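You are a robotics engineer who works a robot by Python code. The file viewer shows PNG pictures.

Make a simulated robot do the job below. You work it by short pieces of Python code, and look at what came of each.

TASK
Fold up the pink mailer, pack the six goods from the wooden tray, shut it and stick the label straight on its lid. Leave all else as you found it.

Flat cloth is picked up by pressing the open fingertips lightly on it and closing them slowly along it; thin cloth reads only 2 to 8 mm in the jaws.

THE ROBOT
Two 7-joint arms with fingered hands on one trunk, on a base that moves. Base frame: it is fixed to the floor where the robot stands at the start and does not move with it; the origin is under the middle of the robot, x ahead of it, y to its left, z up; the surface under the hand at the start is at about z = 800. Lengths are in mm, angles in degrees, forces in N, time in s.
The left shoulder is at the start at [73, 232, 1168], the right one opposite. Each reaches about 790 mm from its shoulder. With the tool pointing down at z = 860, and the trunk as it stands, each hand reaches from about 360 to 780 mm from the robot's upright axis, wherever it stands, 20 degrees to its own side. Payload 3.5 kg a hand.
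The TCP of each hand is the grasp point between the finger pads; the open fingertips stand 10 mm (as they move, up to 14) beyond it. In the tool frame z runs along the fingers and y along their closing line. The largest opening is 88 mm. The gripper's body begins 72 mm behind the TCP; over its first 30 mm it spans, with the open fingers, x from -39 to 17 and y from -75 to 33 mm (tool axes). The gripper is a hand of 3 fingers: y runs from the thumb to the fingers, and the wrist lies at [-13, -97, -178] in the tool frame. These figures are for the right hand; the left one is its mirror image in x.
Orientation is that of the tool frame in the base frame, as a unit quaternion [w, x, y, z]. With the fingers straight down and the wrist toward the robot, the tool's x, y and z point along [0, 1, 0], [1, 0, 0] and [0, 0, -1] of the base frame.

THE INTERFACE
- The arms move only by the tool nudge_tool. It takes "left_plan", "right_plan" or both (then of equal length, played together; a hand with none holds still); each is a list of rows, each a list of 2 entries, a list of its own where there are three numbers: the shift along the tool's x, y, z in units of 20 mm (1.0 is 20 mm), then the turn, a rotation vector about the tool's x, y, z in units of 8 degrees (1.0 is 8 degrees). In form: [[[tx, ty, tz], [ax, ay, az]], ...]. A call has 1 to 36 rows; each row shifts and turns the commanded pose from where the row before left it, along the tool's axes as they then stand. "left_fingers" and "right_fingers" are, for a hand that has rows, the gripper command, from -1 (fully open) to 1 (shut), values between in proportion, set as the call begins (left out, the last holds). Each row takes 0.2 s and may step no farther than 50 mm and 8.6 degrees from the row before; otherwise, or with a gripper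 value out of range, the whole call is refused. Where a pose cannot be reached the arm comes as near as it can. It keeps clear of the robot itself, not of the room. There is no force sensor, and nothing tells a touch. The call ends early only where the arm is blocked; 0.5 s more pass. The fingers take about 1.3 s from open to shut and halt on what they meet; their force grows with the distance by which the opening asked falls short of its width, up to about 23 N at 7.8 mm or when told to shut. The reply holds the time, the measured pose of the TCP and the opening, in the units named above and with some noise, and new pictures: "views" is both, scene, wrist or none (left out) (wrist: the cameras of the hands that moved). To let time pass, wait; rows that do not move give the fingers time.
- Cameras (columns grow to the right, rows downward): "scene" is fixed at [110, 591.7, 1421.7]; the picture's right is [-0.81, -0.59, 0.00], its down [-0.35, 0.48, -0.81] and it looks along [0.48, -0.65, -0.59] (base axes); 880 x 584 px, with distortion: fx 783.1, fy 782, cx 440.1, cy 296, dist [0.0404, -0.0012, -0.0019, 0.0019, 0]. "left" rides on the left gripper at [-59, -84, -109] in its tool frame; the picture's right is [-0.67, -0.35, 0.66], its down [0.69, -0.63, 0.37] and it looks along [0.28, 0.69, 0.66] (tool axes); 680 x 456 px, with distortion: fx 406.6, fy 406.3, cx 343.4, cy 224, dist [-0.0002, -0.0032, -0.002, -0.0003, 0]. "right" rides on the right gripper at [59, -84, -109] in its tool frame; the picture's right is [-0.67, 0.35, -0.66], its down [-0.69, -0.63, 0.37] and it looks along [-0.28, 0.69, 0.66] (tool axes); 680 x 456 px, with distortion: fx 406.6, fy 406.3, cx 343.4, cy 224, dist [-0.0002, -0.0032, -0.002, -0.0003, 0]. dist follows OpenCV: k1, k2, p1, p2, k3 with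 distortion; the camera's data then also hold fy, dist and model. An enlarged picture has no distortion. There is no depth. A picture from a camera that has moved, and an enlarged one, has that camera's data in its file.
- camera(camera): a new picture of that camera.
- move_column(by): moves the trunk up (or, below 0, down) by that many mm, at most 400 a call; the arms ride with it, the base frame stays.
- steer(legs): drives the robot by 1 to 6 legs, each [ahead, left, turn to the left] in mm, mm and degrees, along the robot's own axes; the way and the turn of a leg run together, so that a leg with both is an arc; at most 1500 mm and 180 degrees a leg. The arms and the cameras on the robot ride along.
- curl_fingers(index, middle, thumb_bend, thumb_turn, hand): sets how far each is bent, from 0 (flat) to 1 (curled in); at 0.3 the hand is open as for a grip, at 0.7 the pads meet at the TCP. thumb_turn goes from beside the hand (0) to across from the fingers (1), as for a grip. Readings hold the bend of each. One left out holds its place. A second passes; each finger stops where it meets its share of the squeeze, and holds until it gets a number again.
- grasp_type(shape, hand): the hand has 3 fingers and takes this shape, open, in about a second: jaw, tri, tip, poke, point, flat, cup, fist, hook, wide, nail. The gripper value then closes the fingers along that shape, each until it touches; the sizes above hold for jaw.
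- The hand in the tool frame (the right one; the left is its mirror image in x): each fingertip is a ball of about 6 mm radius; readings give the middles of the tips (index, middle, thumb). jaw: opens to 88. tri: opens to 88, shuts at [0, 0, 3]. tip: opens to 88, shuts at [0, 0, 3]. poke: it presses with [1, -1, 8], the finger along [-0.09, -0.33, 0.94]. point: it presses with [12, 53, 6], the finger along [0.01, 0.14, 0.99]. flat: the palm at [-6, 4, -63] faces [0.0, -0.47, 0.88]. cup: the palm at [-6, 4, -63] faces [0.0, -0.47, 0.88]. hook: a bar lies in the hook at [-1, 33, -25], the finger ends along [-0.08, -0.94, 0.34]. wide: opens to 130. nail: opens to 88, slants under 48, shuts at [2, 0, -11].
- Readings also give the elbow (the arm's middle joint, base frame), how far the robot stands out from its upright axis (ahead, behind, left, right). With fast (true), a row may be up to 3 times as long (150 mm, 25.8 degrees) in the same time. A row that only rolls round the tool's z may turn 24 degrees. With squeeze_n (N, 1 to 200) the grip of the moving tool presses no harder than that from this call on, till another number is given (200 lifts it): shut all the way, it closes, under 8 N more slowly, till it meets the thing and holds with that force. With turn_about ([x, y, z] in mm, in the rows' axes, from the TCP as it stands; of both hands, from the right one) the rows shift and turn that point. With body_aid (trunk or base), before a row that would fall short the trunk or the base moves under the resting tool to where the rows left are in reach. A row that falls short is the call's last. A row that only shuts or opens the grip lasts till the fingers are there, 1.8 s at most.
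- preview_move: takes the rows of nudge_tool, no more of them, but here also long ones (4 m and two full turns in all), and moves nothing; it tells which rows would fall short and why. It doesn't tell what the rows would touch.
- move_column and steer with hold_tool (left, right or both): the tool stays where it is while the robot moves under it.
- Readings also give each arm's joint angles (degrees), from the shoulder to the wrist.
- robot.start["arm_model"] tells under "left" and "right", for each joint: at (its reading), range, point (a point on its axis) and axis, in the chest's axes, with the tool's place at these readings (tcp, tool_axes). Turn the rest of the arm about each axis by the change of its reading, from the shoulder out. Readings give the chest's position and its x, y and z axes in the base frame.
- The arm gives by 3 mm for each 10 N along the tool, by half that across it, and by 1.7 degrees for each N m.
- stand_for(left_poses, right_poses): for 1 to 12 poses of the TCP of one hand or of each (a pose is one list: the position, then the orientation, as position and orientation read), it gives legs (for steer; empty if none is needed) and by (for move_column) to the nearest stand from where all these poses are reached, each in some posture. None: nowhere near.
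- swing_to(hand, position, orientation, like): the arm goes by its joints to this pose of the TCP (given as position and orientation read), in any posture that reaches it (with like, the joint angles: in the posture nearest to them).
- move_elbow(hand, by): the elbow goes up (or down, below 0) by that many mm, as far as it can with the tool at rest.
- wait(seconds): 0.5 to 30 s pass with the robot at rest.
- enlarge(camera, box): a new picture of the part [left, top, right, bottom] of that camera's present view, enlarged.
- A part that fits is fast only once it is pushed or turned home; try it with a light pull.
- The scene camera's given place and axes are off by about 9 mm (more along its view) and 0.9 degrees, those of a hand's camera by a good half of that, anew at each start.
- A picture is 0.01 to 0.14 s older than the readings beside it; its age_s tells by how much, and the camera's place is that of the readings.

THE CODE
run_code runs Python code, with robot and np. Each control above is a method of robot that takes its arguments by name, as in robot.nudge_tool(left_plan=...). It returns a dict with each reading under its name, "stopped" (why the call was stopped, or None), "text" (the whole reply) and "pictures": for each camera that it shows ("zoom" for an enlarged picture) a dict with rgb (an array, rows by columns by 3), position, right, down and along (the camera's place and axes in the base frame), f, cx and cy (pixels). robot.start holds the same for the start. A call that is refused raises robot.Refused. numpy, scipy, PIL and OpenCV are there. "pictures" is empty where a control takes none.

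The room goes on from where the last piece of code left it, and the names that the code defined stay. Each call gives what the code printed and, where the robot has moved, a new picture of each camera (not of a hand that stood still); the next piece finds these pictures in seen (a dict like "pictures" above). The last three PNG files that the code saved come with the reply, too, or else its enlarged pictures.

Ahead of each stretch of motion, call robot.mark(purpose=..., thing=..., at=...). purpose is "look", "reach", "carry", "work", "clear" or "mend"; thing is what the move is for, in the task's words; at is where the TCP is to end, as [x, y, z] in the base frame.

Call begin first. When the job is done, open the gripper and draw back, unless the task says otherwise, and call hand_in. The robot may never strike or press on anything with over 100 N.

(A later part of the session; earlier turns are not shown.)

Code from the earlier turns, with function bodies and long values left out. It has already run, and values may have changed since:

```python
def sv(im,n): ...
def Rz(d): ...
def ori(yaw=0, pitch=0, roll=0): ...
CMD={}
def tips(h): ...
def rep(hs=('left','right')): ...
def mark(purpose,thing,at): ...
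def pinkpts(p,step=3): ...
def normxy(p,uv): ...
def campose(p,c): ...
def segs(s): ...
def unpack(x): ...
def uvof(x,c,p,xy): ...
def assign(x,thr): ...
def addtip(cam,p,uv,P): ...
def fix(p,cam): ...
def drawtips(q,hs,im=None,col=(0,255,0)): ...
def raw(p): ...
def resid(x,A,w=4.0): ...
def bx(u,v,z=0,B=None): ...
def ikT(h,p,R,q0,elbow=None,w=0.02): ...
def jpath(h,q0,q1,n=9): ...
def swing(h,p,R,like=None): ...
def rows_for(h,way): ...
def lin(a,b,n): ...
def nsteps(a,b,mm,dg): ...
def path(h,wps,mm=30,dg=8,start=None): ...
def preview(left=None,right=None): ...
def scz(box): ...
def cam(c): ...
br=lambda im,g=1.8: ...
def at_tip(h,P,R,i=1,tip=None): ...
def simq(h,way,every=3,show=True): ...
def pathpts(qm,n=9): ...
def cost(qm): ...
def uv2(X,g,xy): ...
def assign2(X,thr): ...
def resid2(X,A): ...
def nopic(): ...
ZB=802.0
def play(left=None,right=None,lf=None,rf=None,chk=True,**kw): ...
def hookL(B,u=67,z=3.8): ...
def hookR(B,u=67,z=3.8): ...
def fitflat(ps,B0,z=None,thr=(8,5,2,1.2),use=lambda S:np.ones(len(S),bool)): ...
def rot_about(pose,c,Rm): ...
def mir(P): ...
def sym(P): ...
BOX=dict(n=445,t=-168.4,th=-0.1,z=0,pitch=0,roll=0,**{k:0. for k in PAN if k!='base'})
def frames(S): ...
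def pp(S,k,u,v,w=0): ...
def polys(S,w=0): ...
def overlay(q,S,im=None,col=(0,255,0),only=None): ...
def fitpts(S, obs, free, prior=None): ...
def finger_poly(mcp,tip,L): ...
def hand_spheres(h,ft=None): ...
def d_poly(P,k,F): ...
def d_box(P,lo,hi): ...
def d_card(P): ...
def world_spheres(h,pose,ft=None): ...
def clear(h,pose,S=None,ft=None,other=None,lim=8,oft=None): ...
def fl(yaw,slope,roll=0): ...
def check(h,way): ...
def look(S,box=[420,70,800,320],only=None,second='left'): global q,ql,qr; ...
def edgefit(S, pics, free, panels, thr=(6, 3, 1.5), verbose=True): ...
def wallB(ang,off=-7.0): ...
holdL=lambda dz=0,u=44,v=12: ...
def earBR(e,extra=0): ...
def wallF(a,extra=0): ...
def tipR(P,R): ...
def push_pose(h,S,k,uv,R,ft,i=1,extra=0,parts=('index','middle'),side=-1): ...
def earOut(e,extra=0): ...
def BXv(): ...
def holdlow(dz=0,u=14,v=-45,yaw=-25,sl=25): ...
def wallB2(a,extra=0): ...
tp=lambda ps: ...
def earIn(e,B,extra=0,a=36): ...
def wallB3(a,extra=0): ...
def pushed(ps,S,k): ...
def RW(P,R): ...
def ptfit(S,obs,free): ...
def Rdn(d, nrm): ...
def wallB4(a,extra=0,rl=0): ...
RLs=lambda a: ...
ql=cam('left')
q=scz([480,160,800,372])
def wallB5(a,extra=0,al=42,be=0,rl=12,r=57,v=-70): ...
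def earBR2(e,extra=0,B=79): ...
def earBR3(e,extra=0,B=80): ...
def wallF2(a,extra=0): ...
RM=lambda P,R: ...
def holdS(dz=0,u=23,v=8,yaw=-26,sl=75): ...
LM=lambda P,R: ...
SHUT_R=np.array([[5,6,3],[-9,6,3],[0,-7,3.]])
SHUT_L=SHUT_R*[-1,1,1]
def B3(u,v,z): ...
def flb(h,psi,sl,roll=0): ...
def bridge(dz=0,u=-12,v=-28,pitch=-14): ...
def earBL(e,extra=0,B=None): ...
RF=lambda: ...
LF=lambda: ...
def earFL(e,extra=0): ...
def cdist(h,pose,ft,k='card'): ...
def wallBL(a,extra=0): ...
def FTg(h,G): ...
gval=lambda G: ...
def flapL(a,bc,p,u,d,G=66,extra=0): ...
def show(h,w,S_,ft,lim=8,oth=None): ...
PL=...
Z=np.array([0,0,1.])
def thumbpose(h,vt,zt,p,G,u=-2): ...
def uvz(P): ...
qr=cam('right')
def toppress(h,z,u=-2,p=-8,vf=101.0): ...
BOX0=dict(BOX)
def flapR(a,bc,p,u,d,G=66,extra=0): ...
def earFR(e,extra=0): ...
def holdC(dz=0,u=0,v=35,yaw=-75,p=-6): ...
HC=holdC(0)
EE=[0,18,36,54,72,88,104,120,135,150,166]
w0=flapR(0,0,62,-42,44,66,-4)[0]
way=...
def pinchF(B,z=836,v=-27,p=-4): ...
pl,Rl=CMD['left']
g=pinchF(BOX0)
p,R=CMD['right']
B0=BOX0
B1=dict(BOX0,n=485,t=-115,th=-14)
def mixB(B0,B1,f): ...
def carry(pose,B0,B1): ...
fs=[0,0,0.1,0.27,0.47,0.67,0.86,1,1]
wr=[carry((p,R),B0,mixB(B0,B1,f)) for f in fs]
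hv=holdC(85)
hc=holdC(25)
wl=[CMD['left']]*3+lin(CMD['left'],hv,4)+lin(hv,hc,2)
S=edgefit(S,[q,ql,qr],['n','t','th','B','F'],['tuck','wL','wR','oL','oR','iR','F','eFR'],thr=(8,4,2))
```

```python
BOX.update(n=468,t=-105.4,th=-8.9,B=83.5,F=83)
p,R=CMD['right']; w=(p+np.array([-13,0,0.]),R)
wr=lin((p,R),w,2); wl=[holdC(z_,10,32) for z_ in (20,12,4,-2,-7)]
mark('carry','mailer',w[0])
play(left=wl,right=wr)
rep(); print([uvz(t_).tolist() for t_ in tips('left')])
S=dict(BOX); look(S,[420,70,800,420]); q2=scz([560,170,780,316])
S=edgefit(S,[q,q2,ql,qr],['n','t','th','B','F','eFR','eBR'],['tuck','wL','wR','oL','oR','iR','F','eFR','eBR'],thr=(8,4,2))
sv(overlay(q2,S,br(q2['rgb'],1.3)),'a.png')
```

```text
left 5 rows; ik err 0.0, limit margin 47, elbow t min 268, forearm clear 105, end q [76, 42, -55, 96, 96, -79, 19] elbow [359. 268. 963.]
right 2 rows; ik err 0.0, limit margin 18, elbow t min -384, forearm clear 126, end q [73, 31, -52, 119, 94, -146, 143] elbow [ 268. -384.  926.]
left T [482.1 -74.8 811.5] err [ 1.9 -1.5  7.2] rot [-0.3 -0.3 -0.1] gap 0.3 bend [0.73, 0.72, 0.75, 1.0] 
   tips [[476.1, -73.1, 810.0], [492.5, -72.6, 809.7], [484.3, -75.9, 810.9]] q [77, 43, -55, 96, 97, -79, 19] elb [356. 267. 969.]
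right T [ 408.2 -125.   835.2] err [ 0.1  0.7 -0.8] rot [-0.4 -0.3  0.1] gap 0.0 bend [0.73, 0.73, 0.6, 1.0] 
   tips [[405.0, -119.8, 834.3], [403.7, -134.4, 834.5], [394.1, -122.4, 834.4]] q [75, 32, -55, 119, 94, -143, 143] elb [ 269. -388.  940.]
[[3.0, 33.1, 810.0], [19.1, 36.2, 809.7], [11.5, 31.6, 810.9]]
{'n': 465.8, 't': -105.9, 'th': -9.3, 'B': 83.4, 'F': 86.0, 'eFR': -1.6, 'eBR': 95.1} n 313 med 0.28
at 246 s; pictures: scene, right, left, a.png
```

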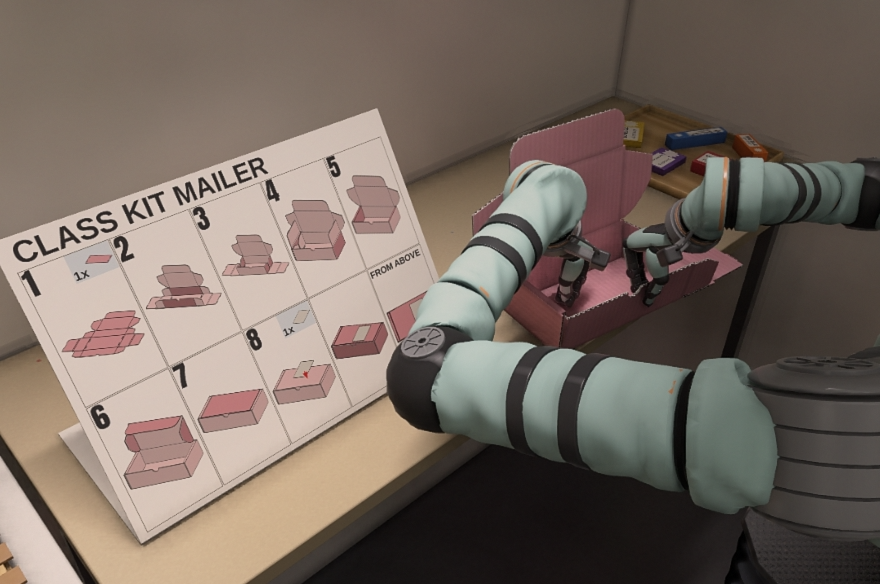

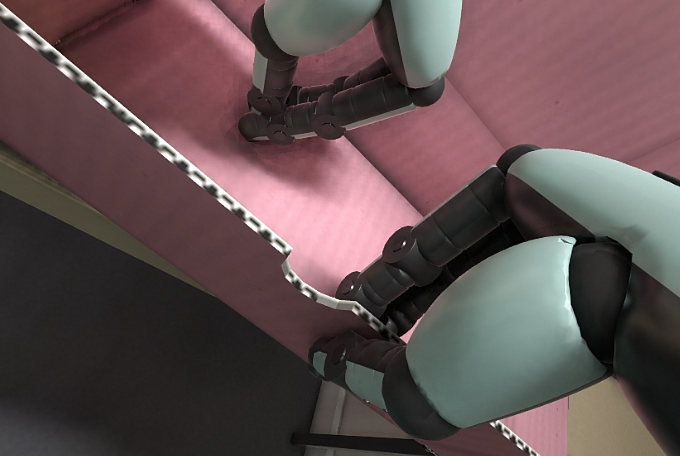

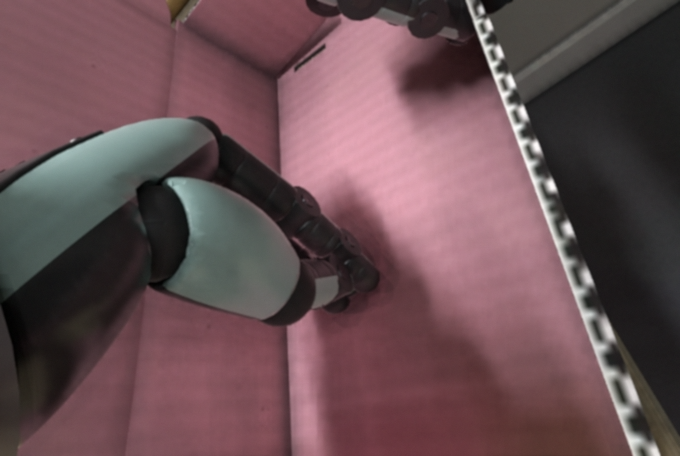

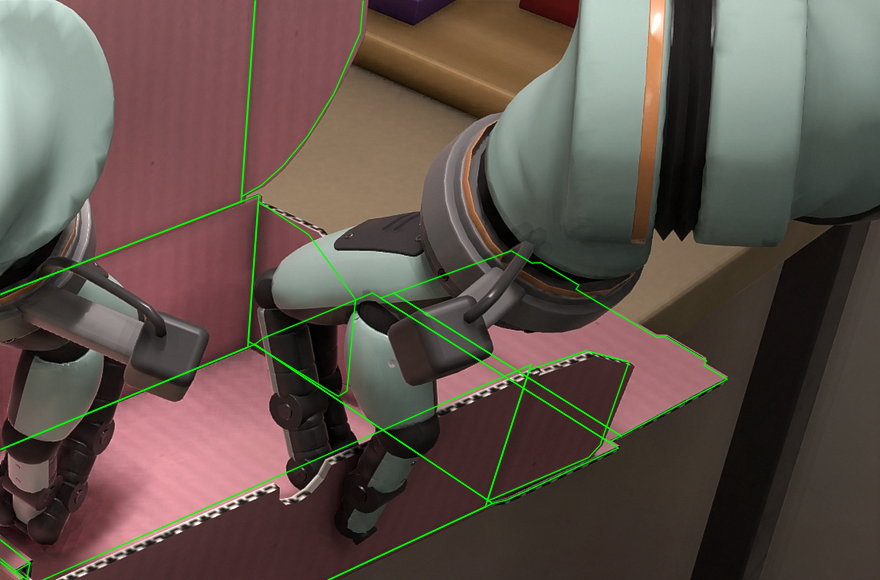

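```python
BOX.update(n=465.8,t=-105.9,th=-9.3,B=83.4,F=83,eFR=-2,eBR=85)
print(LF()); SH_R=LF()*[-1,1,1]
def earFR(e,extra=0):
    S=dict(BOX,eFR=e); R=ori(BOX['th']+np.interp(e,[0,60,165],[78,86,88]),np.interp(e,[0,90,165],[20,22,12]))
    return push_pose('right',S,'eFR',(-57-29,-105-np.interp(e,[0,88,104,125,165],[36,40,28,35,41])),R,SH_R,i=1 if e<100 else 0,extra=extra,parts=('index','middle','thumb')),S
EE=[0,18,36,54,72,88,104,120,135,150,165]
for e in EE:
    w,S_=earFR(e); print(e,end=''); show('right',w,S_,SH_R,12)
p,R=CMD['right']; f0=earFR(-2,-8)[0]
U=Rz(BOX['th'])@np.array([1.,0,0]); V=Rz(BOX['th'])@np.array([0,1.,0])
w1=[(p,R),(p+Z*10,R)]+path('right',[(p+Z*48-V*5,R),(B3(-85,-85,82),ori(BOX['th']+32,6))],start=(p+Z*10,R),mm=24)
w2=path('right',[(f0[0]-U*10+Z*22,ori(BOX['th']+66,16)),f0],start=w1[-1],mm=24)
for w in w1[2:]+w2: show('right',w,BOX,FTg('right',36) if any(w is x for x in w1) else SH_R,10)
sw=path('right',[earFR(e,np.interp(e,[0,90,165],[1,1.5,3]))[0] for e in EE[1:]],start=w2[-1],mm=17)
o=simq('right',w1+w2+sw,every=4)
```

```text
[[-5.4 -3.   1.8]
 [10.6  0.7  1.8]
 [ 1.8  1.7  0.4]]
0   mid uvz [ -76. -141.  828.] thumb [ -84. -139.  829.] middle/eFR -0
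18   mid uvz [ -68. -146.  829.] thumb [ -76. -144.  830.] middle/eFR 0
36   mid uvz [ -56. -149.  830.] thumb [ -65. -147.  832.] middle/eFR 0
54   mid uvz [ -43. -146.  832.] thumb [ -52. -145.  833.] middle/eFR 0
72   mid uvz [ -30. -139.  833.] thumb [ -39. -138.  835.] middle/eFR 0
88   mid uvz [ -22. -128.  834.] thumb [ -30. -127.  836.] index/eFR 8, middle/eFR 0
104   mid uvz [ -13. -114.  835.] thumb [ -22. -113.  836.] index/eFR 3, middle/eFR 0, thumb/eFR 9
120   mid uvz [ -9. -98. 835.] thumb [-17. -97. 837.] index/eFR 0, middle/eFR 3, thumb/eFR 7
135   mid uvz [-10. -85. 835.] thumb [-19. -84. 837.] index/eFR -0, middle/eFR 8, thumb/eFR 8
150   mid uvz [-16. -74. 834.] thumb [-24. -73. 836.] index/eFR 0, thumb/eFR 8
165   mid uvz [-25. -65. 833.] thumb [-34. -64. 834.] index/eFR 0, thumb/eFR 7
   mid uvz [-37. -42. 861.] thumb [-72. -30. 864.] thumb/F 1
   mid uvz [-37. -44. 880.] thumb [-72. -32. 883.] 
   mid uvz [-42. -52. 880.] thumb [-78. -45. 883.] 
   mid uvz [-47. -60. 881.] thumb [-84. -57. 882.] 
   mid uvz [-53. -68. 882.] thumb [-90. -70. 881.] 
   mid uvz [-58. -75. 882.] thumb [-95. -82. 881.] 
   mid uvz [-65. -83. 883.] thumb [-100.  -94.  880.] 
   mid uvz [ -82. -104.  875.] thumb [-87. -96. 877.] 
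   mid uvz [ -85. -113.  869.] thumb [ -91. -107.  870.] 
   mid uvz [ -88. -123.  862.] thumb [ -95. -117.  864.] 
   mid uvz [ -92. -133.  855.] thumb [ -99. -128.  857.] 
   mid uvz [ -95. -142.  849.] thumb [-103. -138.  850.] 
   mid uvz [ -90. -141.  838.] thumb [ -98. -138.  839.] 
   mid uvz [ -85. -140.  827.] thumb [ -93. -138.  828.] middle/eFR 8
0 q [  75.   32.  -54.  118.   93. -143.  142.] e 0.0 wrist [ 323. -118. 1020.] elbow [ 269. -387.  935.]
4 q [  77.   37.  -49.  125.   99. -143.  136.] e 0.0 wrist [ 308. -144. 1065.] elbow [ 269. -408.  960.]
8 q [  54.   41.  -28.  138.   83. -121.   83.] e 0.0 wrist [ 267. -232. 1051.] elbow [ 193. -454.  884.]
12 q [ 31.  40.  -6. 136.  93. -97.  26.] e 0.0 wrist [ 268. -330. 1006.] elbow [  91. -469.  826.]
16 q [ 29.  36.  -1. 120. 113. -98.  -7.] e 0.0 wrist [ 317. -380.  963.] elbow [  84. -455.  812.]
20 q [  39.   35.   -3.  106.  121. -102.  -15.] e 0.0 wrist [ 380. -390.  965.] elbow [ 133. -448.  830.]
24 q [  48.   31.  -12.  102.  113. -103.   -9.] e 0.0 wrist [ 413. -327.  980.] elbow [ 179. -421.  843.]
26 q [  50.   30.  -16.  105.  110. -103.   -4.] e 0.0 wrist [ 404. -295.  988.] elbow [ 186. -416.  845.]
at 246 s; pictures: none, as the robot has not moved
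```

```python
mark('reach','mailer right front ear',w2[-1][0])
play(right=w1,rf=gval(36))
mark('work','mailer right front ear',sw[-1][0])
play(right=w2+sw,rf=1)
rep(); print([uvz(t_).tolist() for t_ in tips('right')])
S=dict(BOX,eFR=162); look(S,[420,70,800,420]); z=scz([600,200,750,300])
S=edgefit(S,[q,ql,qr],['n','t','th','B','F'],['tuck','wL','wR','oL','oR','iR','F'],thr=(6,3,1.5))
sv(overlay(z,S,br(z['rgb'],1.4),only=['eFR','F']),'a.png'); sv(np.hstack([overlay(ql,S,br(ql['rgb'],1.2),only=['eFR','F']),overlay(qr,S,br(qr['rgb'],1.2),only=['eFR','F'])]),'c.png')
```

```text
right 9 rows; ik err 0.0, limit margin 6, elbow t min -454, forearm clear 133, end q [54, 41, -28, 138, 83, -121, 83] elbow [ 193. -454.  884.]
right 18 rows; ik err 0.0, limit margin 5, elbow t min -505, forearm clear 113, end q [52, 38, -23, 106, 111, -93, -7] elbow [ 188. -444.  869.]
left T [481.9 -74.9 811.5] err [ 1.7 -1.7  7.2] rot [-0.2 -0.3 -0.1] gap 0.3 bend [0.73, 0.72, 0.75, 1.0] 
   tips [[475.9, -73.3, 810.0], [492.3, -72.7, 809.7], [484.9, -76.8, 812.1]] q [77, 43, -55, 96, 97, -79, 19] elb [356. 267. 969.]
right T [ 417.4 -163.2  834.3] err [0.5 0.1 0.3] rot [ 0.3 -0.2 -0.4] gap 0.0 bend [0.7, 0.72, 0.7, 1.0] 
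   tips [[412.4, -158.7, 832.0], [423.5, -162.3, 832.3], [416.8, -162.5, 833.2]] q [53, 41, -26, 107, 111, -88, -8] elb [ 187. -453.  883.]
[[-44.2, -60.7, 832.0], [-32.6, -62.5, 832.3], [-39.2, -63.8, 833.2]]
{'n': 466.0, 't': -105.2, 'th': -9.7, 'B': 83.6, 'F': 85.3} n 135 med 0.30
at 253 s; pictures: scene, right, a.png, c.png
```

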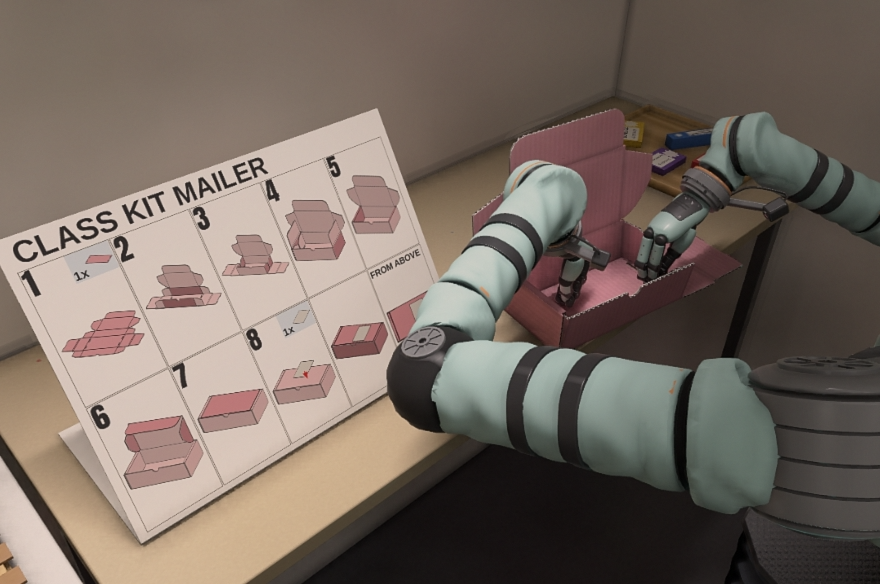

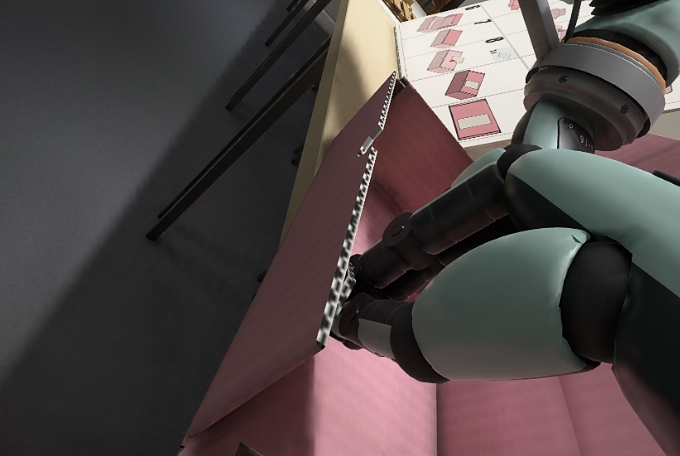

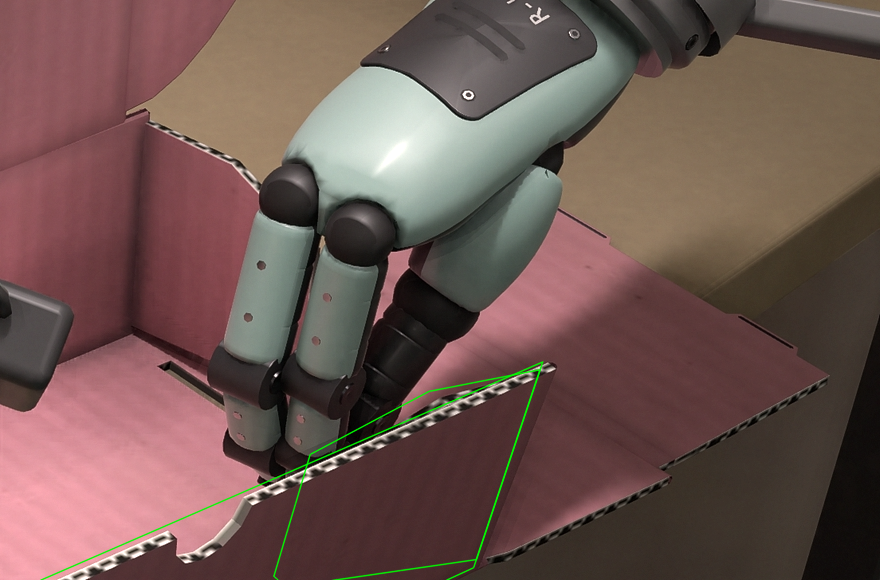

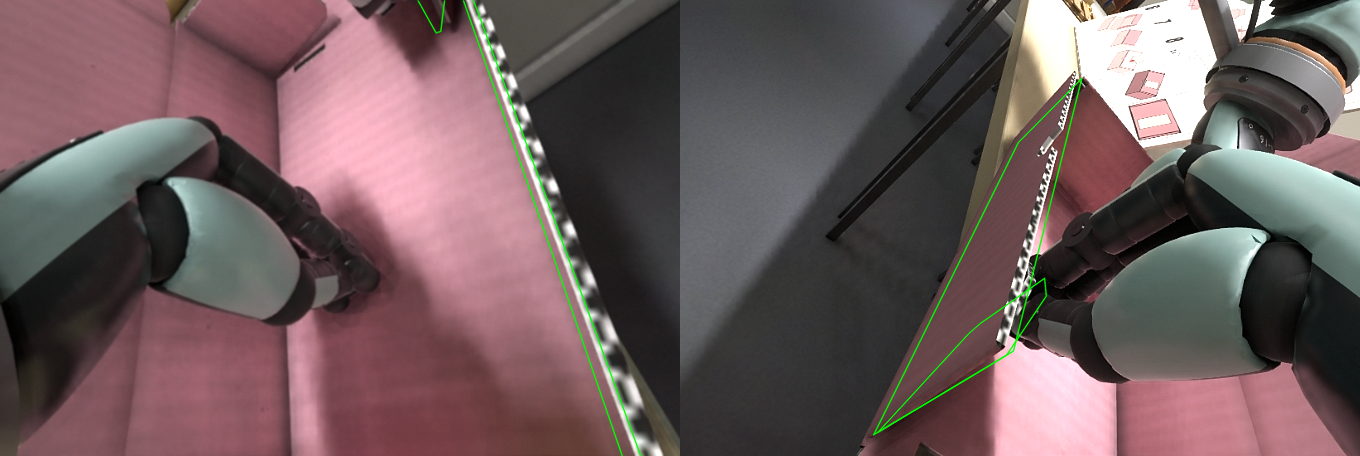

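```python
BOX.update(n=466.0,t=-105.4,th=-9.5,B=83.5,F=82,eFR=88)
U=Rz(BOX['th'])@np.array([1.,0,0]); V=Rz(BOX['th'])@np.array([0,1.,0])
def flapR(a,bc,p,u,d,G=66,extra=0,dy=0):
    S=dict(BOX,oR=a,sR=bc/2,iR=bc/2); R=ori(BOX['th']+90+dy,p); ft=FTg('right',G)
    return push_pose('right',S,'iR',(u+9,-176-d),R,ft,i=1,extra=extra),S,ft
RJ=lambda u,v,z,p,dy=0,G=66: at_tip('right',B3(u,v,z-ZB),ori(BOX['th']+90+dy,p),tip=FTg('right',G)[1])
back=path('right',[earFR(e,-2)[0] for e in (146,122,98)]+[(B3(-28,-150,48),ori(BOX['th']+86,26))],mm=18)
PR=[(0,0,56,-41,44,-8),(10,0,56,-41,44,-8),(20,0,56,-40,43,-7),(32,1,54,-34,42,-5),(45,3,51,-26,41,-3),(58,6,48,-16,40,0),(70,10,46,-8,40,0),(82,16,46,-2,40,0),(90,26,47,-2,40,0)]
w0=flapR(0,0,56,-42,44,66,-4,-8)[0]
app=path('right',[RJ(-38,-200,872,36,-5),RJ(-45,-262,835,48,-8),RJ(-42,-272,790,55,-8),(w0[0]-V*26+Z*4,w0[1],20),(w0[0],w0[1],14)],start=back[-1],mm=30)
lift=path('right',[flapR(*P_[:5],66,np.interp(P_[0],[0,90],[0,2]),P_[5])[0] for P_ in PR[1:]],start=app[-1],mm=24)
for w in app: show('right',w,BOX,FTg('right',66),14)
print([round(cdist('right',l,FTg('right',66),'table')) for l in lift],[round(cdist('right',l,FTg('right',66),'tray')) for l in lift])
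o=simq('right',back+app+lift,every=3); check('right',back+app+lift)
```

```text
mid uvz [ -24. -146.  865.] thumb [ -37. -204.  834.] 
   mid uvz [ -31. -173.  869.] thumb [ -44. -228.  834.] 
   mid uvz [ -38. -200.  872.] thumb [ -52. -253.  834.] 
   mid uvz [ -40. -221.  860.] thumb [ -55. -271.  818.] 
   mid uvz [ -43. -241.  847.] thumb [ -57. -288.  802.] 
   mid uvz [ -45. -262.  835.] thumb [ -60. -305.  787.] 
   mid uvz [ -43. -267.  813.] thumb [ -58. -307.  762.] 
   mid uvz [ -42. -272.  790.] thumb [ -56. -309.  737.] 
   mid uvz [ -39. -263.  780.] thumb [ -53. -300.  726.] 
   mid uvz [ -36. -255.  770.] thumb [ -50. -291.  716.] 
   mid uvz [ -33. -246.  760.] thumb [ -47. -282.  706.] 
   mid uvz [ -33. -233.  758.] thumb [ -47. -269.  704.] middle/iR 9
   mid uvz [ -33. -220.  756.] thumb [ -47. -256.  702.] index/iR 12, middle/iR 4
[14, 14, 14, 17, 20, 21, 18, 19, 25, 34, 41, 49, 52, 55, 52] [112, 110, 107, 105, 98, 92, 87, 85, 82, 82, 85, 89, 88, 87, 81]
0 q [ 53.  41. -25. 104. 113. -88. -11.] e 0.0 wrist [ 409. -306.  986.] elbow [ 188. -456.  880.]
3 q [ 50.  42. -20. 101. 118. -88. -17.] e 0.0 wrist [ 413. -345.  977.] elbow [ 173. -465.  875.]
6 q [ 42.  45. -12. 104. 125. -87. -23.] e 0.0 wrist [ 388. -394.  968.] elbow [ 135. -485.  865.]
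9 q [ 32.  48.  -1. 101. 139. -91. -32.] e 0.0 wrist [ 360. -473.  951.] elbow [  89. -502.  858.]
12 q [ 23.  45.   8.  92. 153. -99. -44.] e 0.0 wrist [ 325. -547.  887.] elbow [  47. -497.  838.]
15 q [  23.   38.    9.   73.  164. -112.  -55.] e 0.0 wrist [ 316. -580.  787.] elbow [  52. -472.  815.]
18 q [  26.   34.    8.   68.  161. -112.  -59.] e 0.0 wrist [ 329. -556.  753.] elbow [  67. -451.  804.]
21 q [  25.   32.    7.   74.  157. -107.  -58.] e 0.0 wrist [ 334. -532.  765.] elbow [  63. -443.  797.]
24 q [  25.   35.    8.   80.  157. -104.  -53.] e 0.0 wrist [ 339. -534.  806.] elbow [  63. -455.  805.]
27 q [  30.   38.    6.   85.  156. -101.  -46.] e 0.0 wrist [ 363. -521.  862.] elbow [  84. -468.  822.]
30 q [  37.   40.    1.   86.  153. -100.  -40.] e 0.0 wrist [ 398. -494.  913.] elbow [ 120. -473.  843.]
33 q [ 42.  38.  -2.  89. 146. -95. -37.] e 0.0 wrist [ 415. -454.  937.] elbow [ 143. -461.  847.]
35 q [ 44.  34.  -4.  90. 141. -91. -36.] e 0.0 wrist [ 425. -418.  935.] elbow [ 155. -442.  839.]
right 36 rows; ik err 0.0, limit margin 0, elbow t min -507, forearm clear 67, end q [44, 34, -4, 90, 141, -91, -36] elbow [ 155. -442.  839.]
at 253 s; pictures: none, as the robot has not moved
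```

```python
mark('reach','mailer right side flap',app[-1][0])
play(right=back)
play(right=app,rf=gval(66))
S=dict(BOX); look(S,[420,70,820,420]); z=scz([600,190,780,310])
S=edgefit(S,[q,z,ql,qr],['n','t','th','B','eFR','eBR'],['tuck','wL','wR','oL','oR','iR','eFR','eBR'],thr=(6,3,1.5))
sv(overlay(z,S,br(z['rgb'],1.4)),'a.png'); rep()
```

```text
right 8 rows; ik err 0.0, limit margin 36, elbow t min -488, forearm clear 117, end q [41, 46, -10, 102, 128, -88, -25] elbow [ 130. -488.  865.]
right 13 rows; ik err 0.0, limit margin 0, elbow t min -507, forearm clear 81, end q [25, 31, 7, 71, 156, -108, -60] elbow [  65. -439.  795.]
{'n': 466.4, 't': -104.9, 'th': -9.4, 'B': 84.4, 'eFR': 84.0, 'eBR': 82.2} n 322 med 0.33
left T [481.7 -75.1 811.5] err [ 1.5 -1.8  7.2] rot [-0.2 -0.3 -0.1] gap 0.3 bend [0.73, 0.72, 0.75, 1.0] 
   tips [[475.7, -73.4, 810.0], [492.1, -72.8, 809.7], [484.7, -76.9, 812.1]] q [77, 43, -55, 96, 97, -79, 19] elb [359. 269. 968.]
right T [ 381.8 -334.6  728.7] err [-0.5 -0.4 -1.6] rot [-0.3  0.3  0. ] gap 52.0 bend [0.46, 0.46, 0.48, 1.0] 
   tips [[383.5, -312.6, 753.4], [395.6, -316.4, 754.3], [376.1, -351.0, 699.0]] q [25, 30, 8, 72, 155, -108, -58] elb [  62. -436.  791.]
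at 259 s; pictures: scene, right, a.png
```

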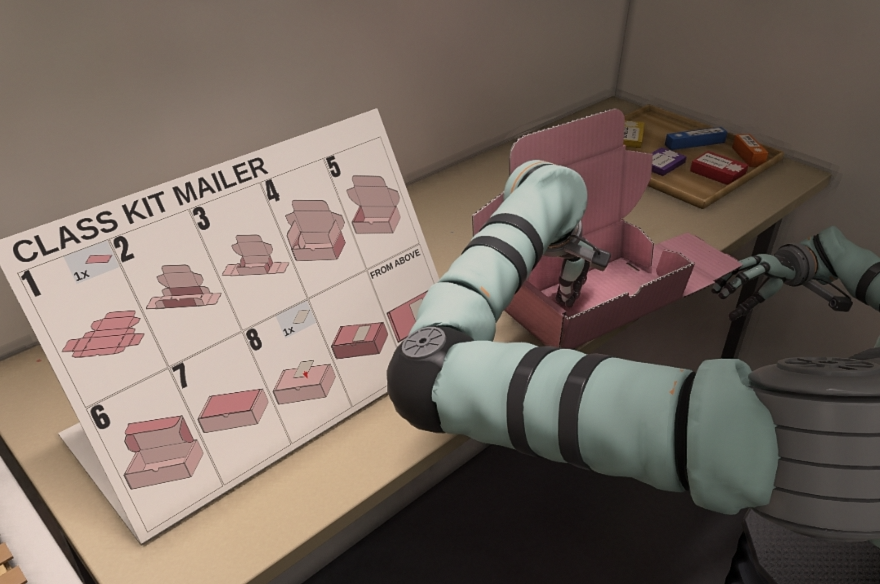

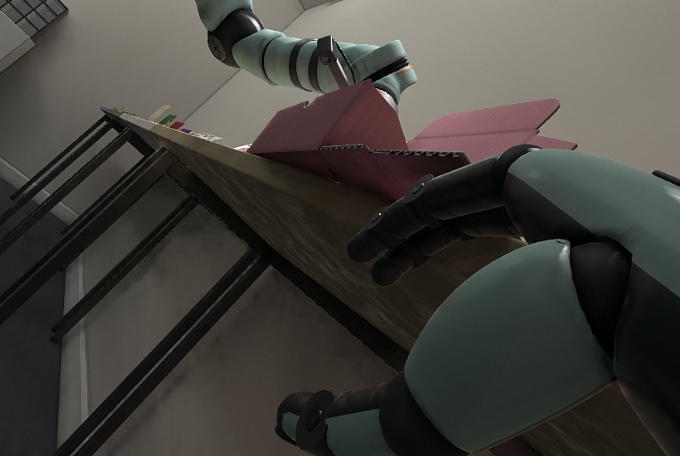

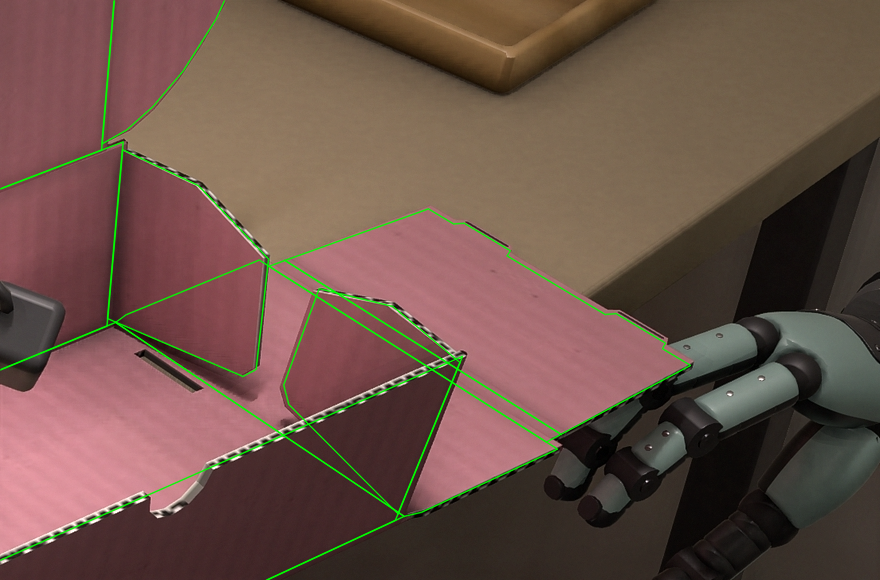

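```python
BOX.update(n=466.2,t=-105.1,th=-9.45,B=84,eFR=84,eBR=82)
lift=path('right',[flapR(*P_[:5],66,np.interp(P_[0],[0,90],[0,2]),P_[5])[0] for P_ in PR[1:]],mm=24)
roll=path('right',[flapR(*P_,66,2)[0] for P_ in PL[9:]],start=lift[-1],mm=15)
mark('work','mailer right side flap',roll[-1][0])
play(right=lift+roll)
rep(); print([uvz(t_).tolist() for t_ in tips('right')])
S=dict(BOX,oR=90,sR=52,iR=52)
look(S,[420,70,820,420]); z=scz([580,170,760,290])
sv(overlay(z,S,br(z['rgb'],1.4),only=['F','oR','sR','iR','base']),'a.png'); sv(np.hstack([overlay(ql,S,br(ql['rgb'],1.4),only=['F','oR','sR','iR']),overlay(qr,S,br(qr['rgb'],1.2),only=['F','oR','sR','iR'])]),'c.png')
```

```text
right 20 rows; ik err 0.0, limit margin 7, elbow t min -469, forearm clear 66, end q [48, 35, -13, 93, 125, -91, -27] elbow [ 175. -438.  852.]
left T [481.6 -75.  811.5] err [ 1.4 -1.7  7.2] rot [-0.2 -0.3 -0.1] gap 0.3 bend [0.73, 0.72, 0.75, 1.0] 
   tips [[475.6, -73.3, 810.0], [492.0, -72.7, 809.7], [484.6, -76.8, 812.1]] q [77, 43, -55, 96, 97, -79, 19] elb [359. 269. 968.]
right T [ 448.6 -195.9  844.8] err [-0.6 -0.6 -1. ] rot [ 0.3  0.1 -0. ] gap 53.3 bend [0.45, 0.45, 0.47, 0.99] 
   tips [[448.1, -165.8, 858.3], [462.7, -166.6, 857.9], [443.4, -224.2, 825.9]] q [48, 35, -13, 94, 125, -91, -27] elb [ 175. -441.  853.]
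[[-7.9, -62.9, 858.3], [6.7, -61.2, 857.9], [-2.9, -121.2, 825.9]]
at 263 s; pictures: scene, right, a.png, c.png
```

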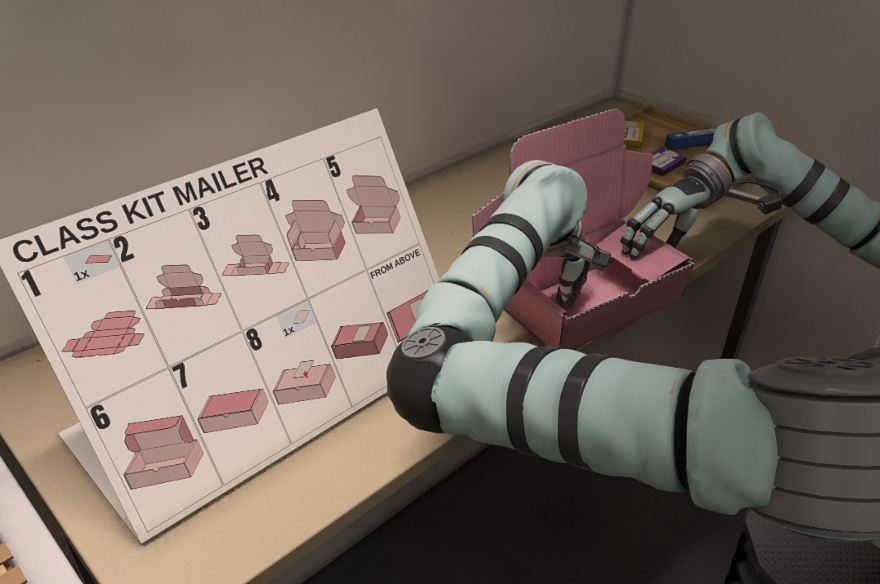

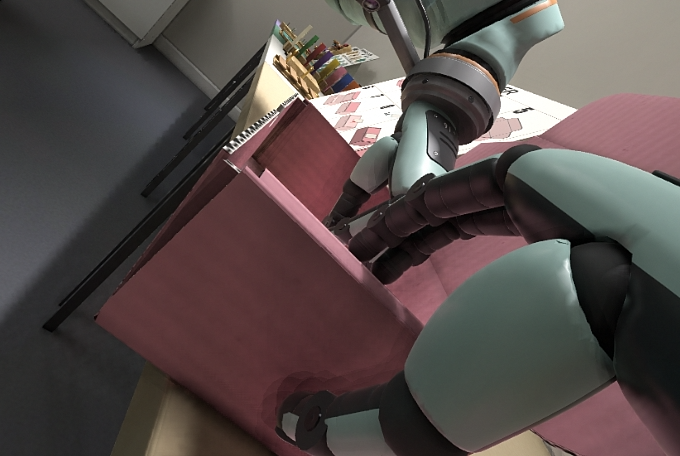

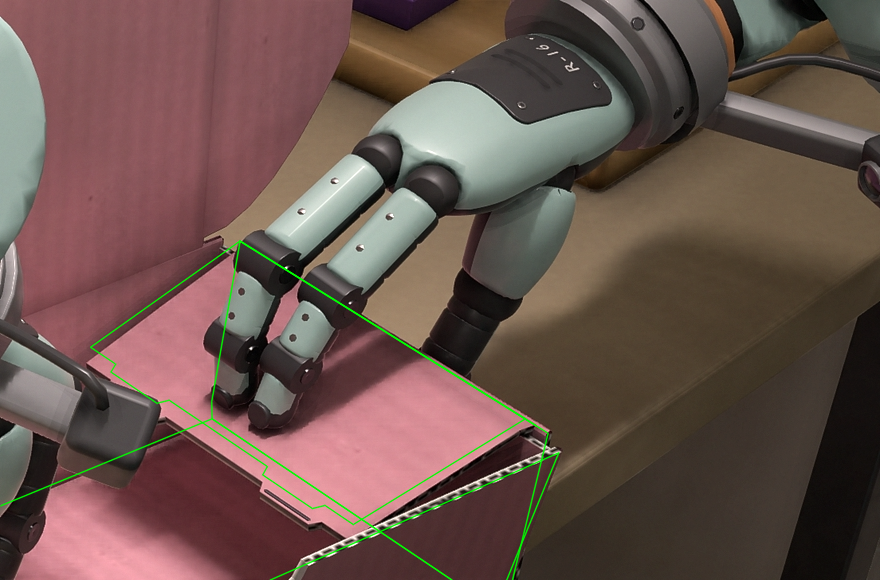

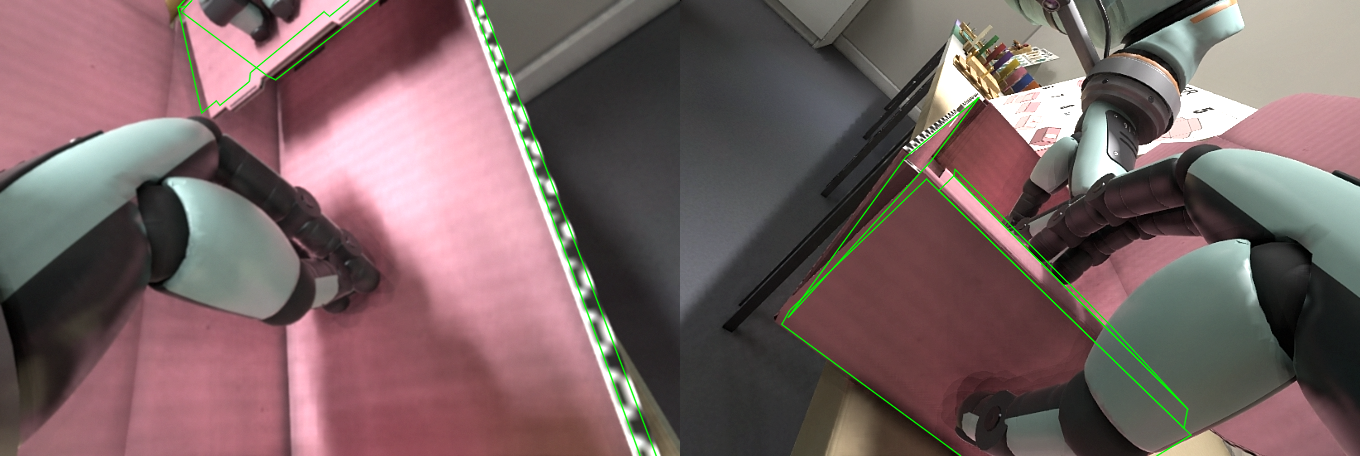

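```python
wA=[thumbpose('right',118,829,20.7,53),thumbpose('right',117.5,827,12.5,52)]
wB=[thumbpose('right',117,823,5,38.6),thumbpose('right',116.5,818,0,27),thumbpose('right',116.5,818,0,22),thumbpose('right',116.3,820,0,19),thumbpose('right',116.3,822,0,18),thumbpose('right',116.3,823,0,18)]
mark('work','mailer right inner wall',wB[-1][0])
play(right=wA,rf=gval(52))
play(right=wB,rf=1)
rep(); print(RF(),[uvz(t_).tolist() for t_ in tips('right')])
z=scz([600,235,700,301]); sv(br(z['rgb'],1.8),'a.png')
zl=fix(robot.enlarge(camera='left',box=[250,0,400,100])["pictures"]["zoom"],'left'); sv(br(zl['rgb'],1.6),'b.png')
```

```text
right 2 rows; ik err 0.0, limit margin 42, elbow t min -447, forearm clear 103, end q [56, 39, -22, 95, 118, -96, -16] elbow [ 199. -447.  884.]
right 6 rows; ik err 0.0, limit margin 48, elbow t min -454, forearm clear 120, end q [61, 42, -29, 95, 116, -101, -8] elbow [ 214. -454.  910.]
left T [480.6 -73.8 810.7] err [ 0.4 -0.5  6.4] rot [ 0.  -0.2 -0.2] gap 0.3 bend [0.73, 0.72, 0.75, 1.0] 
   tips [[474.5, -72.1, 809.2], [490.2, -70.2, 809.8], [483.5, -75.6, 811.2]] q [77, 43, -55, 96, 97, -79, 19] elb [358. 269. 968.]
right T [ 446.  -211.4  821.4] err [-0.6 -0.8 -3.6] rot [ 0.1 -0.1 -0.2] gap 14.9 bend [0.69, 0.68, 0.65, 1.0] 
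   tips [[442.7, -200.8, 819.6], [457.4, -202.2, 820.8], [443.7, -218.9, 820.3]] q [60, 42, -29, 96, 115, -101, -8] elb [ 206. -455.  906.]
[[ 5.   9.9  1.8]
 [-9.7 11.   0.6]
 [ 1.  -7.8  1.1]] [[-7.4, -98.2, 819.6], [7.3, -97.2, 820.8], [-3.5, -115.9, 820.3]]
at 266 s; pictures: scene, right, a.png, b.png
```

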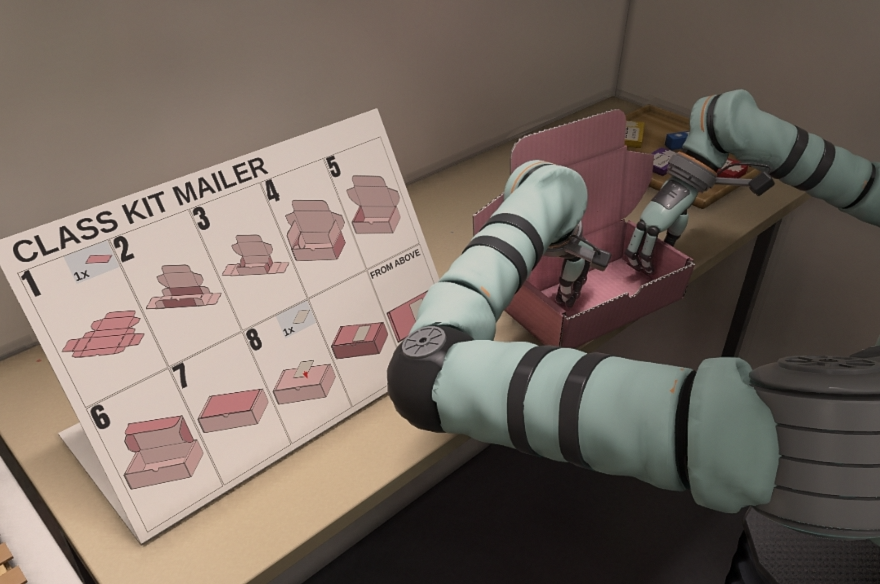

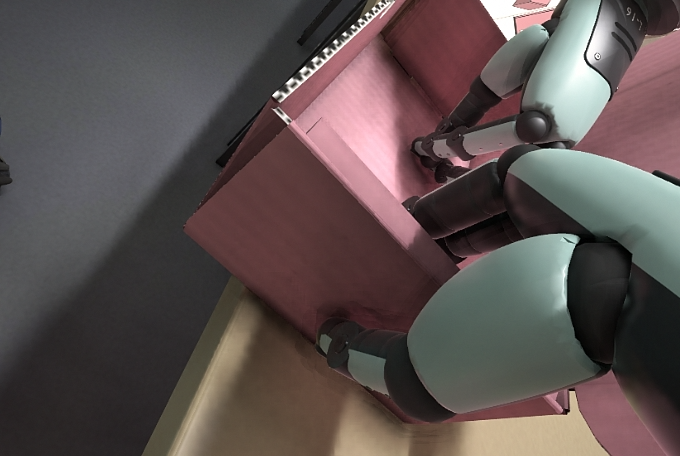

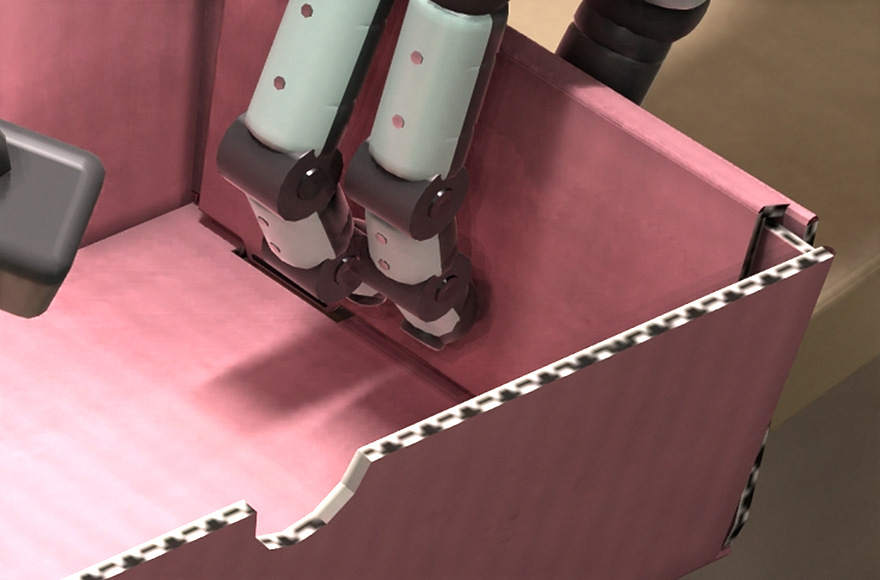

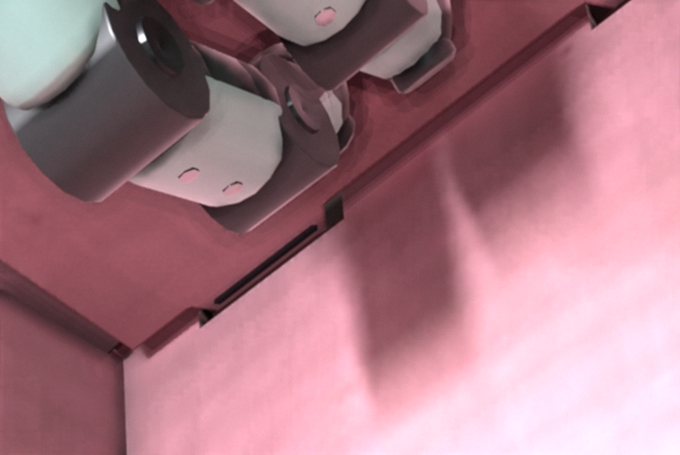

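```python
p,R=CMD['right']
play(right=[(p-Z*5,R),(p-Z*10,R),(p-Z*14,R)])
rep(['right']); print([uvz(t_).tolist() for t_ in tips('right')])
zl2=fix(robot.enlarge(camera='left',box=[250,0,400,100])["pictures"]["zoom"],'left')
p,R=CMD['right']
play(right=[(p+Z*5,R),(p+Z*9,R),(p+Z*14,R)],rf=gval(36))
zl3=fix(robot.enlarge(camera='left',box=[250,0,400,100])["pictures"]["zoom"],'left'); sv(np.hstack([br(zl2['rgb'],1.6),br(zl3['rgb'],1.6)]),'b.png')
rep(['right']); print([uvz(t_).tolist() for t_ in tips('right')])
```

```text
right 3 rows; ik err 0.0, limit margin 49, elbow t min -451, forearm clear 117, end q [59, 41, -29, 95, 114, -100, -10] elbow [ 209. -450.  901.]
right T [ 444.6 -210.7  818.5] err [-2.  -0.1  7.5] rot [ 0.2 -0.1 -0.2] gap 10.8 bend [0.7, 0.7, 0.66, 1.0] 
   tips [[443.2, -202.4, 816.0], [455.4, -202.5, 817.8], [443.8, -218.0, 817.4]] q [60, 42, -29, 96, 114, -100, -9] elb [ 212. -453.  908.]
[[-6.7, -99.8, 816.0], [5.3, -97.8, 817.8], [-3.6, -115.0, 817.4]]
right 3 rows; ik err 0.0, limit margin 49, elbow t min -451, forearm clear 121, end q [61, 41, -29, 94, 115, -101, -9] elbow [ 211. -451.  911.]
right T [ 445.6 -208.7  823.7] err [-1.   1.9 -1.3] rot [-0.   0.1 -0.1] gap 23.0 bend [0.61, 0.62, 0.6, 1.0] 
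   tips [[445.6, -192.0, 820.2], [456.9, -194.9, 821.8], [442.9, -225.1, 822.2]] q [60, 42, -29, 96, 115, -101, -8] elb [ 214. -453.  910.]
[[-6.1, -89.1, 820.2], [5.6, -90.1, 821.8], [-3.2, -122.2, 822.2]]
at 268 s; pictures: scene, right, b.png
```

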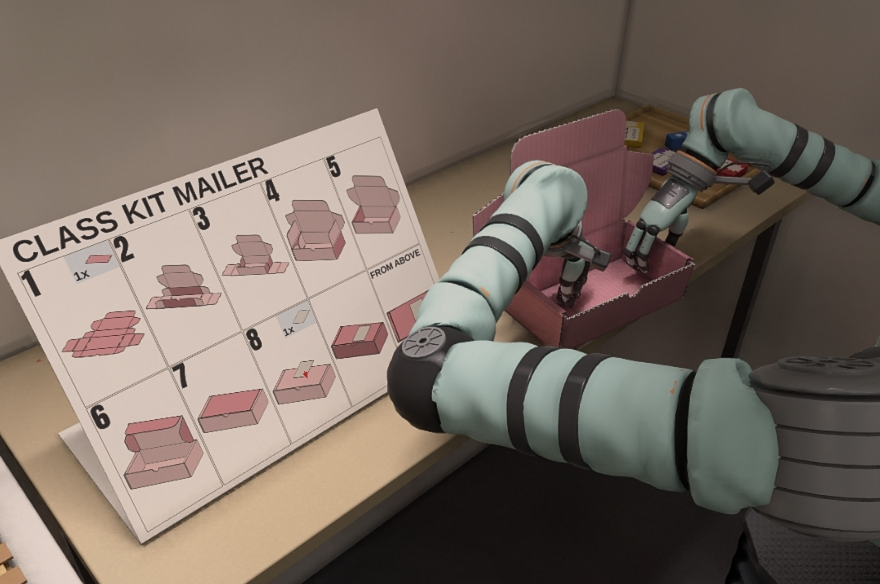

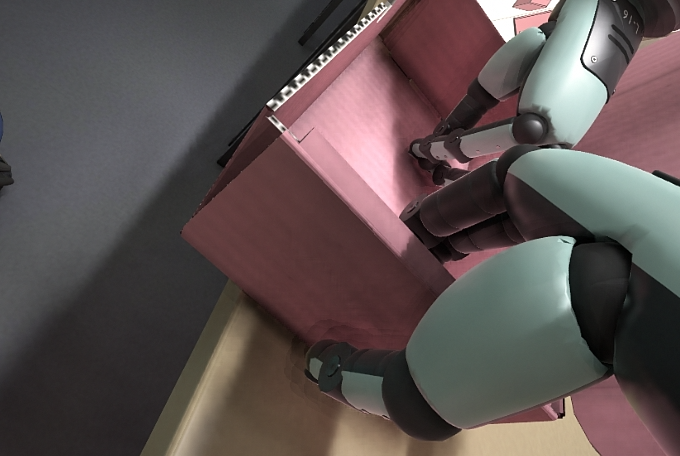

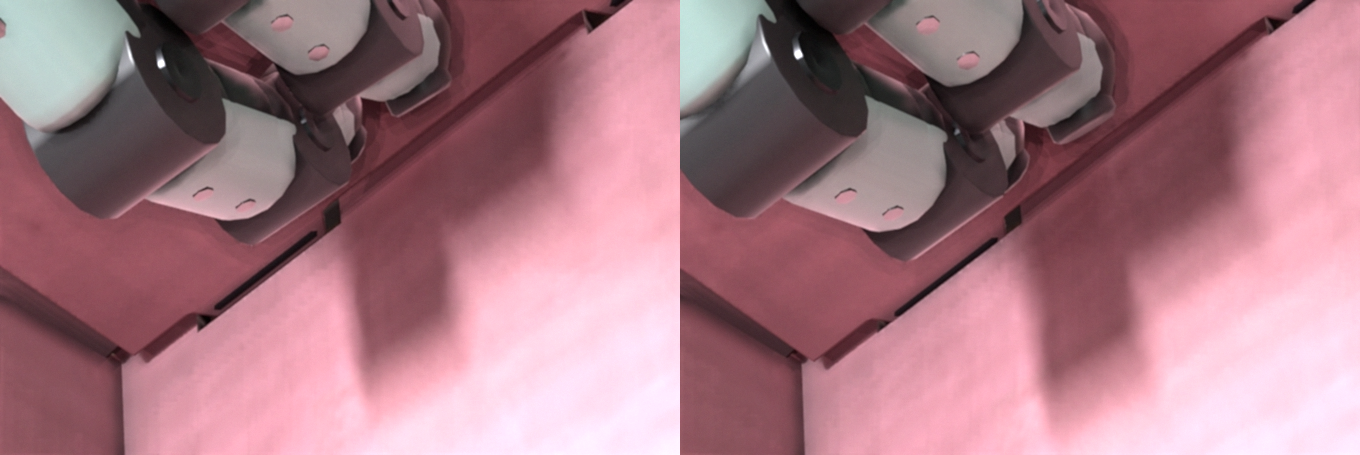

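```python
p,R=CMD['right']
w1=path('right',[(p+Z*48,R),toppress('right',881,u=2)],mm=24)
w2=[toppress('right',z_,u=2) for z_ in (879,876,871,866,861,857)]
mark('work','mailer right wall top',w2[-1][0])
play(right=w1)
try: play(right=w2,rf=1)
except RuntimeError as e: print(e)
rep(); print([uvz(t_).tolist() for t_ in tips('right')])
zl4=fix(robot.enlarge(camera='left',box=[250,0,400,100])["pictures"]["zoom"],'left'); sv(np.hstack([br(zl3['rgb'],1.6),br(zl4['rgb'],1.6)]),'b.png')
z=scz([600,235,700,301]); sv(br(z['rgb'],1.8),'a.png')
zr=fix(robot.enlarge(camera='right',box=[340,0,520,120])["pictures"]["zoom"],'right'); sv(br(zr['rgb'],1.6),'c.png')
```

```text
right 3 rows; ik err 0.0, limit margin 41, elbow t min -460, forearm clear 141, end q [73, 45, -35, 95, 123, -109, 3] elbow [ 244. -453.  967.]
right 6 rows; ik err 0.0, limit margin 41, elbow t min -453, forearm clear 157, end q [70, 44, -35, 95, 120, -106, 1] elbow [ 239. -452.  954.]
left T [480.3 -74.4 809.8] err [ 0.1 -1.1  5.5] rot [-0.3 -0.2 -0.2] gap 0.3 bend [0.73, 0.72, 0.75, 1.0] 
   tips [[474.3, -72.7, 808.3], [490.7, -71.8, 808.8], [483.3, -76.3, 810.4]] q [77, 43, -55, 96, 97, -79, 19] elb [356. 267. 969.]
right T [ 447.3 -208.7  869.7] err [-1.4  1.5  8.9] rot [-0.  -0.4 -0. ] gap 0.0 bend [0.7, 0.7, 0.7, 1.0] 
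   tips [[443.4, -202.7, 866.1], [459.1, -205.2, 865.7], [446.9, -214.1, 867.2]] q [71, 44, -35, 96, 120, -108, 3] elb [ 241. -451.  953.]
[[-6.5, -100.0, 866.1], [9.4, -99.9, 865.7], [-1.1, -110.7, 867.2]]
at 271 s; pictures: scene, right, b.png, a.png, c.png
```

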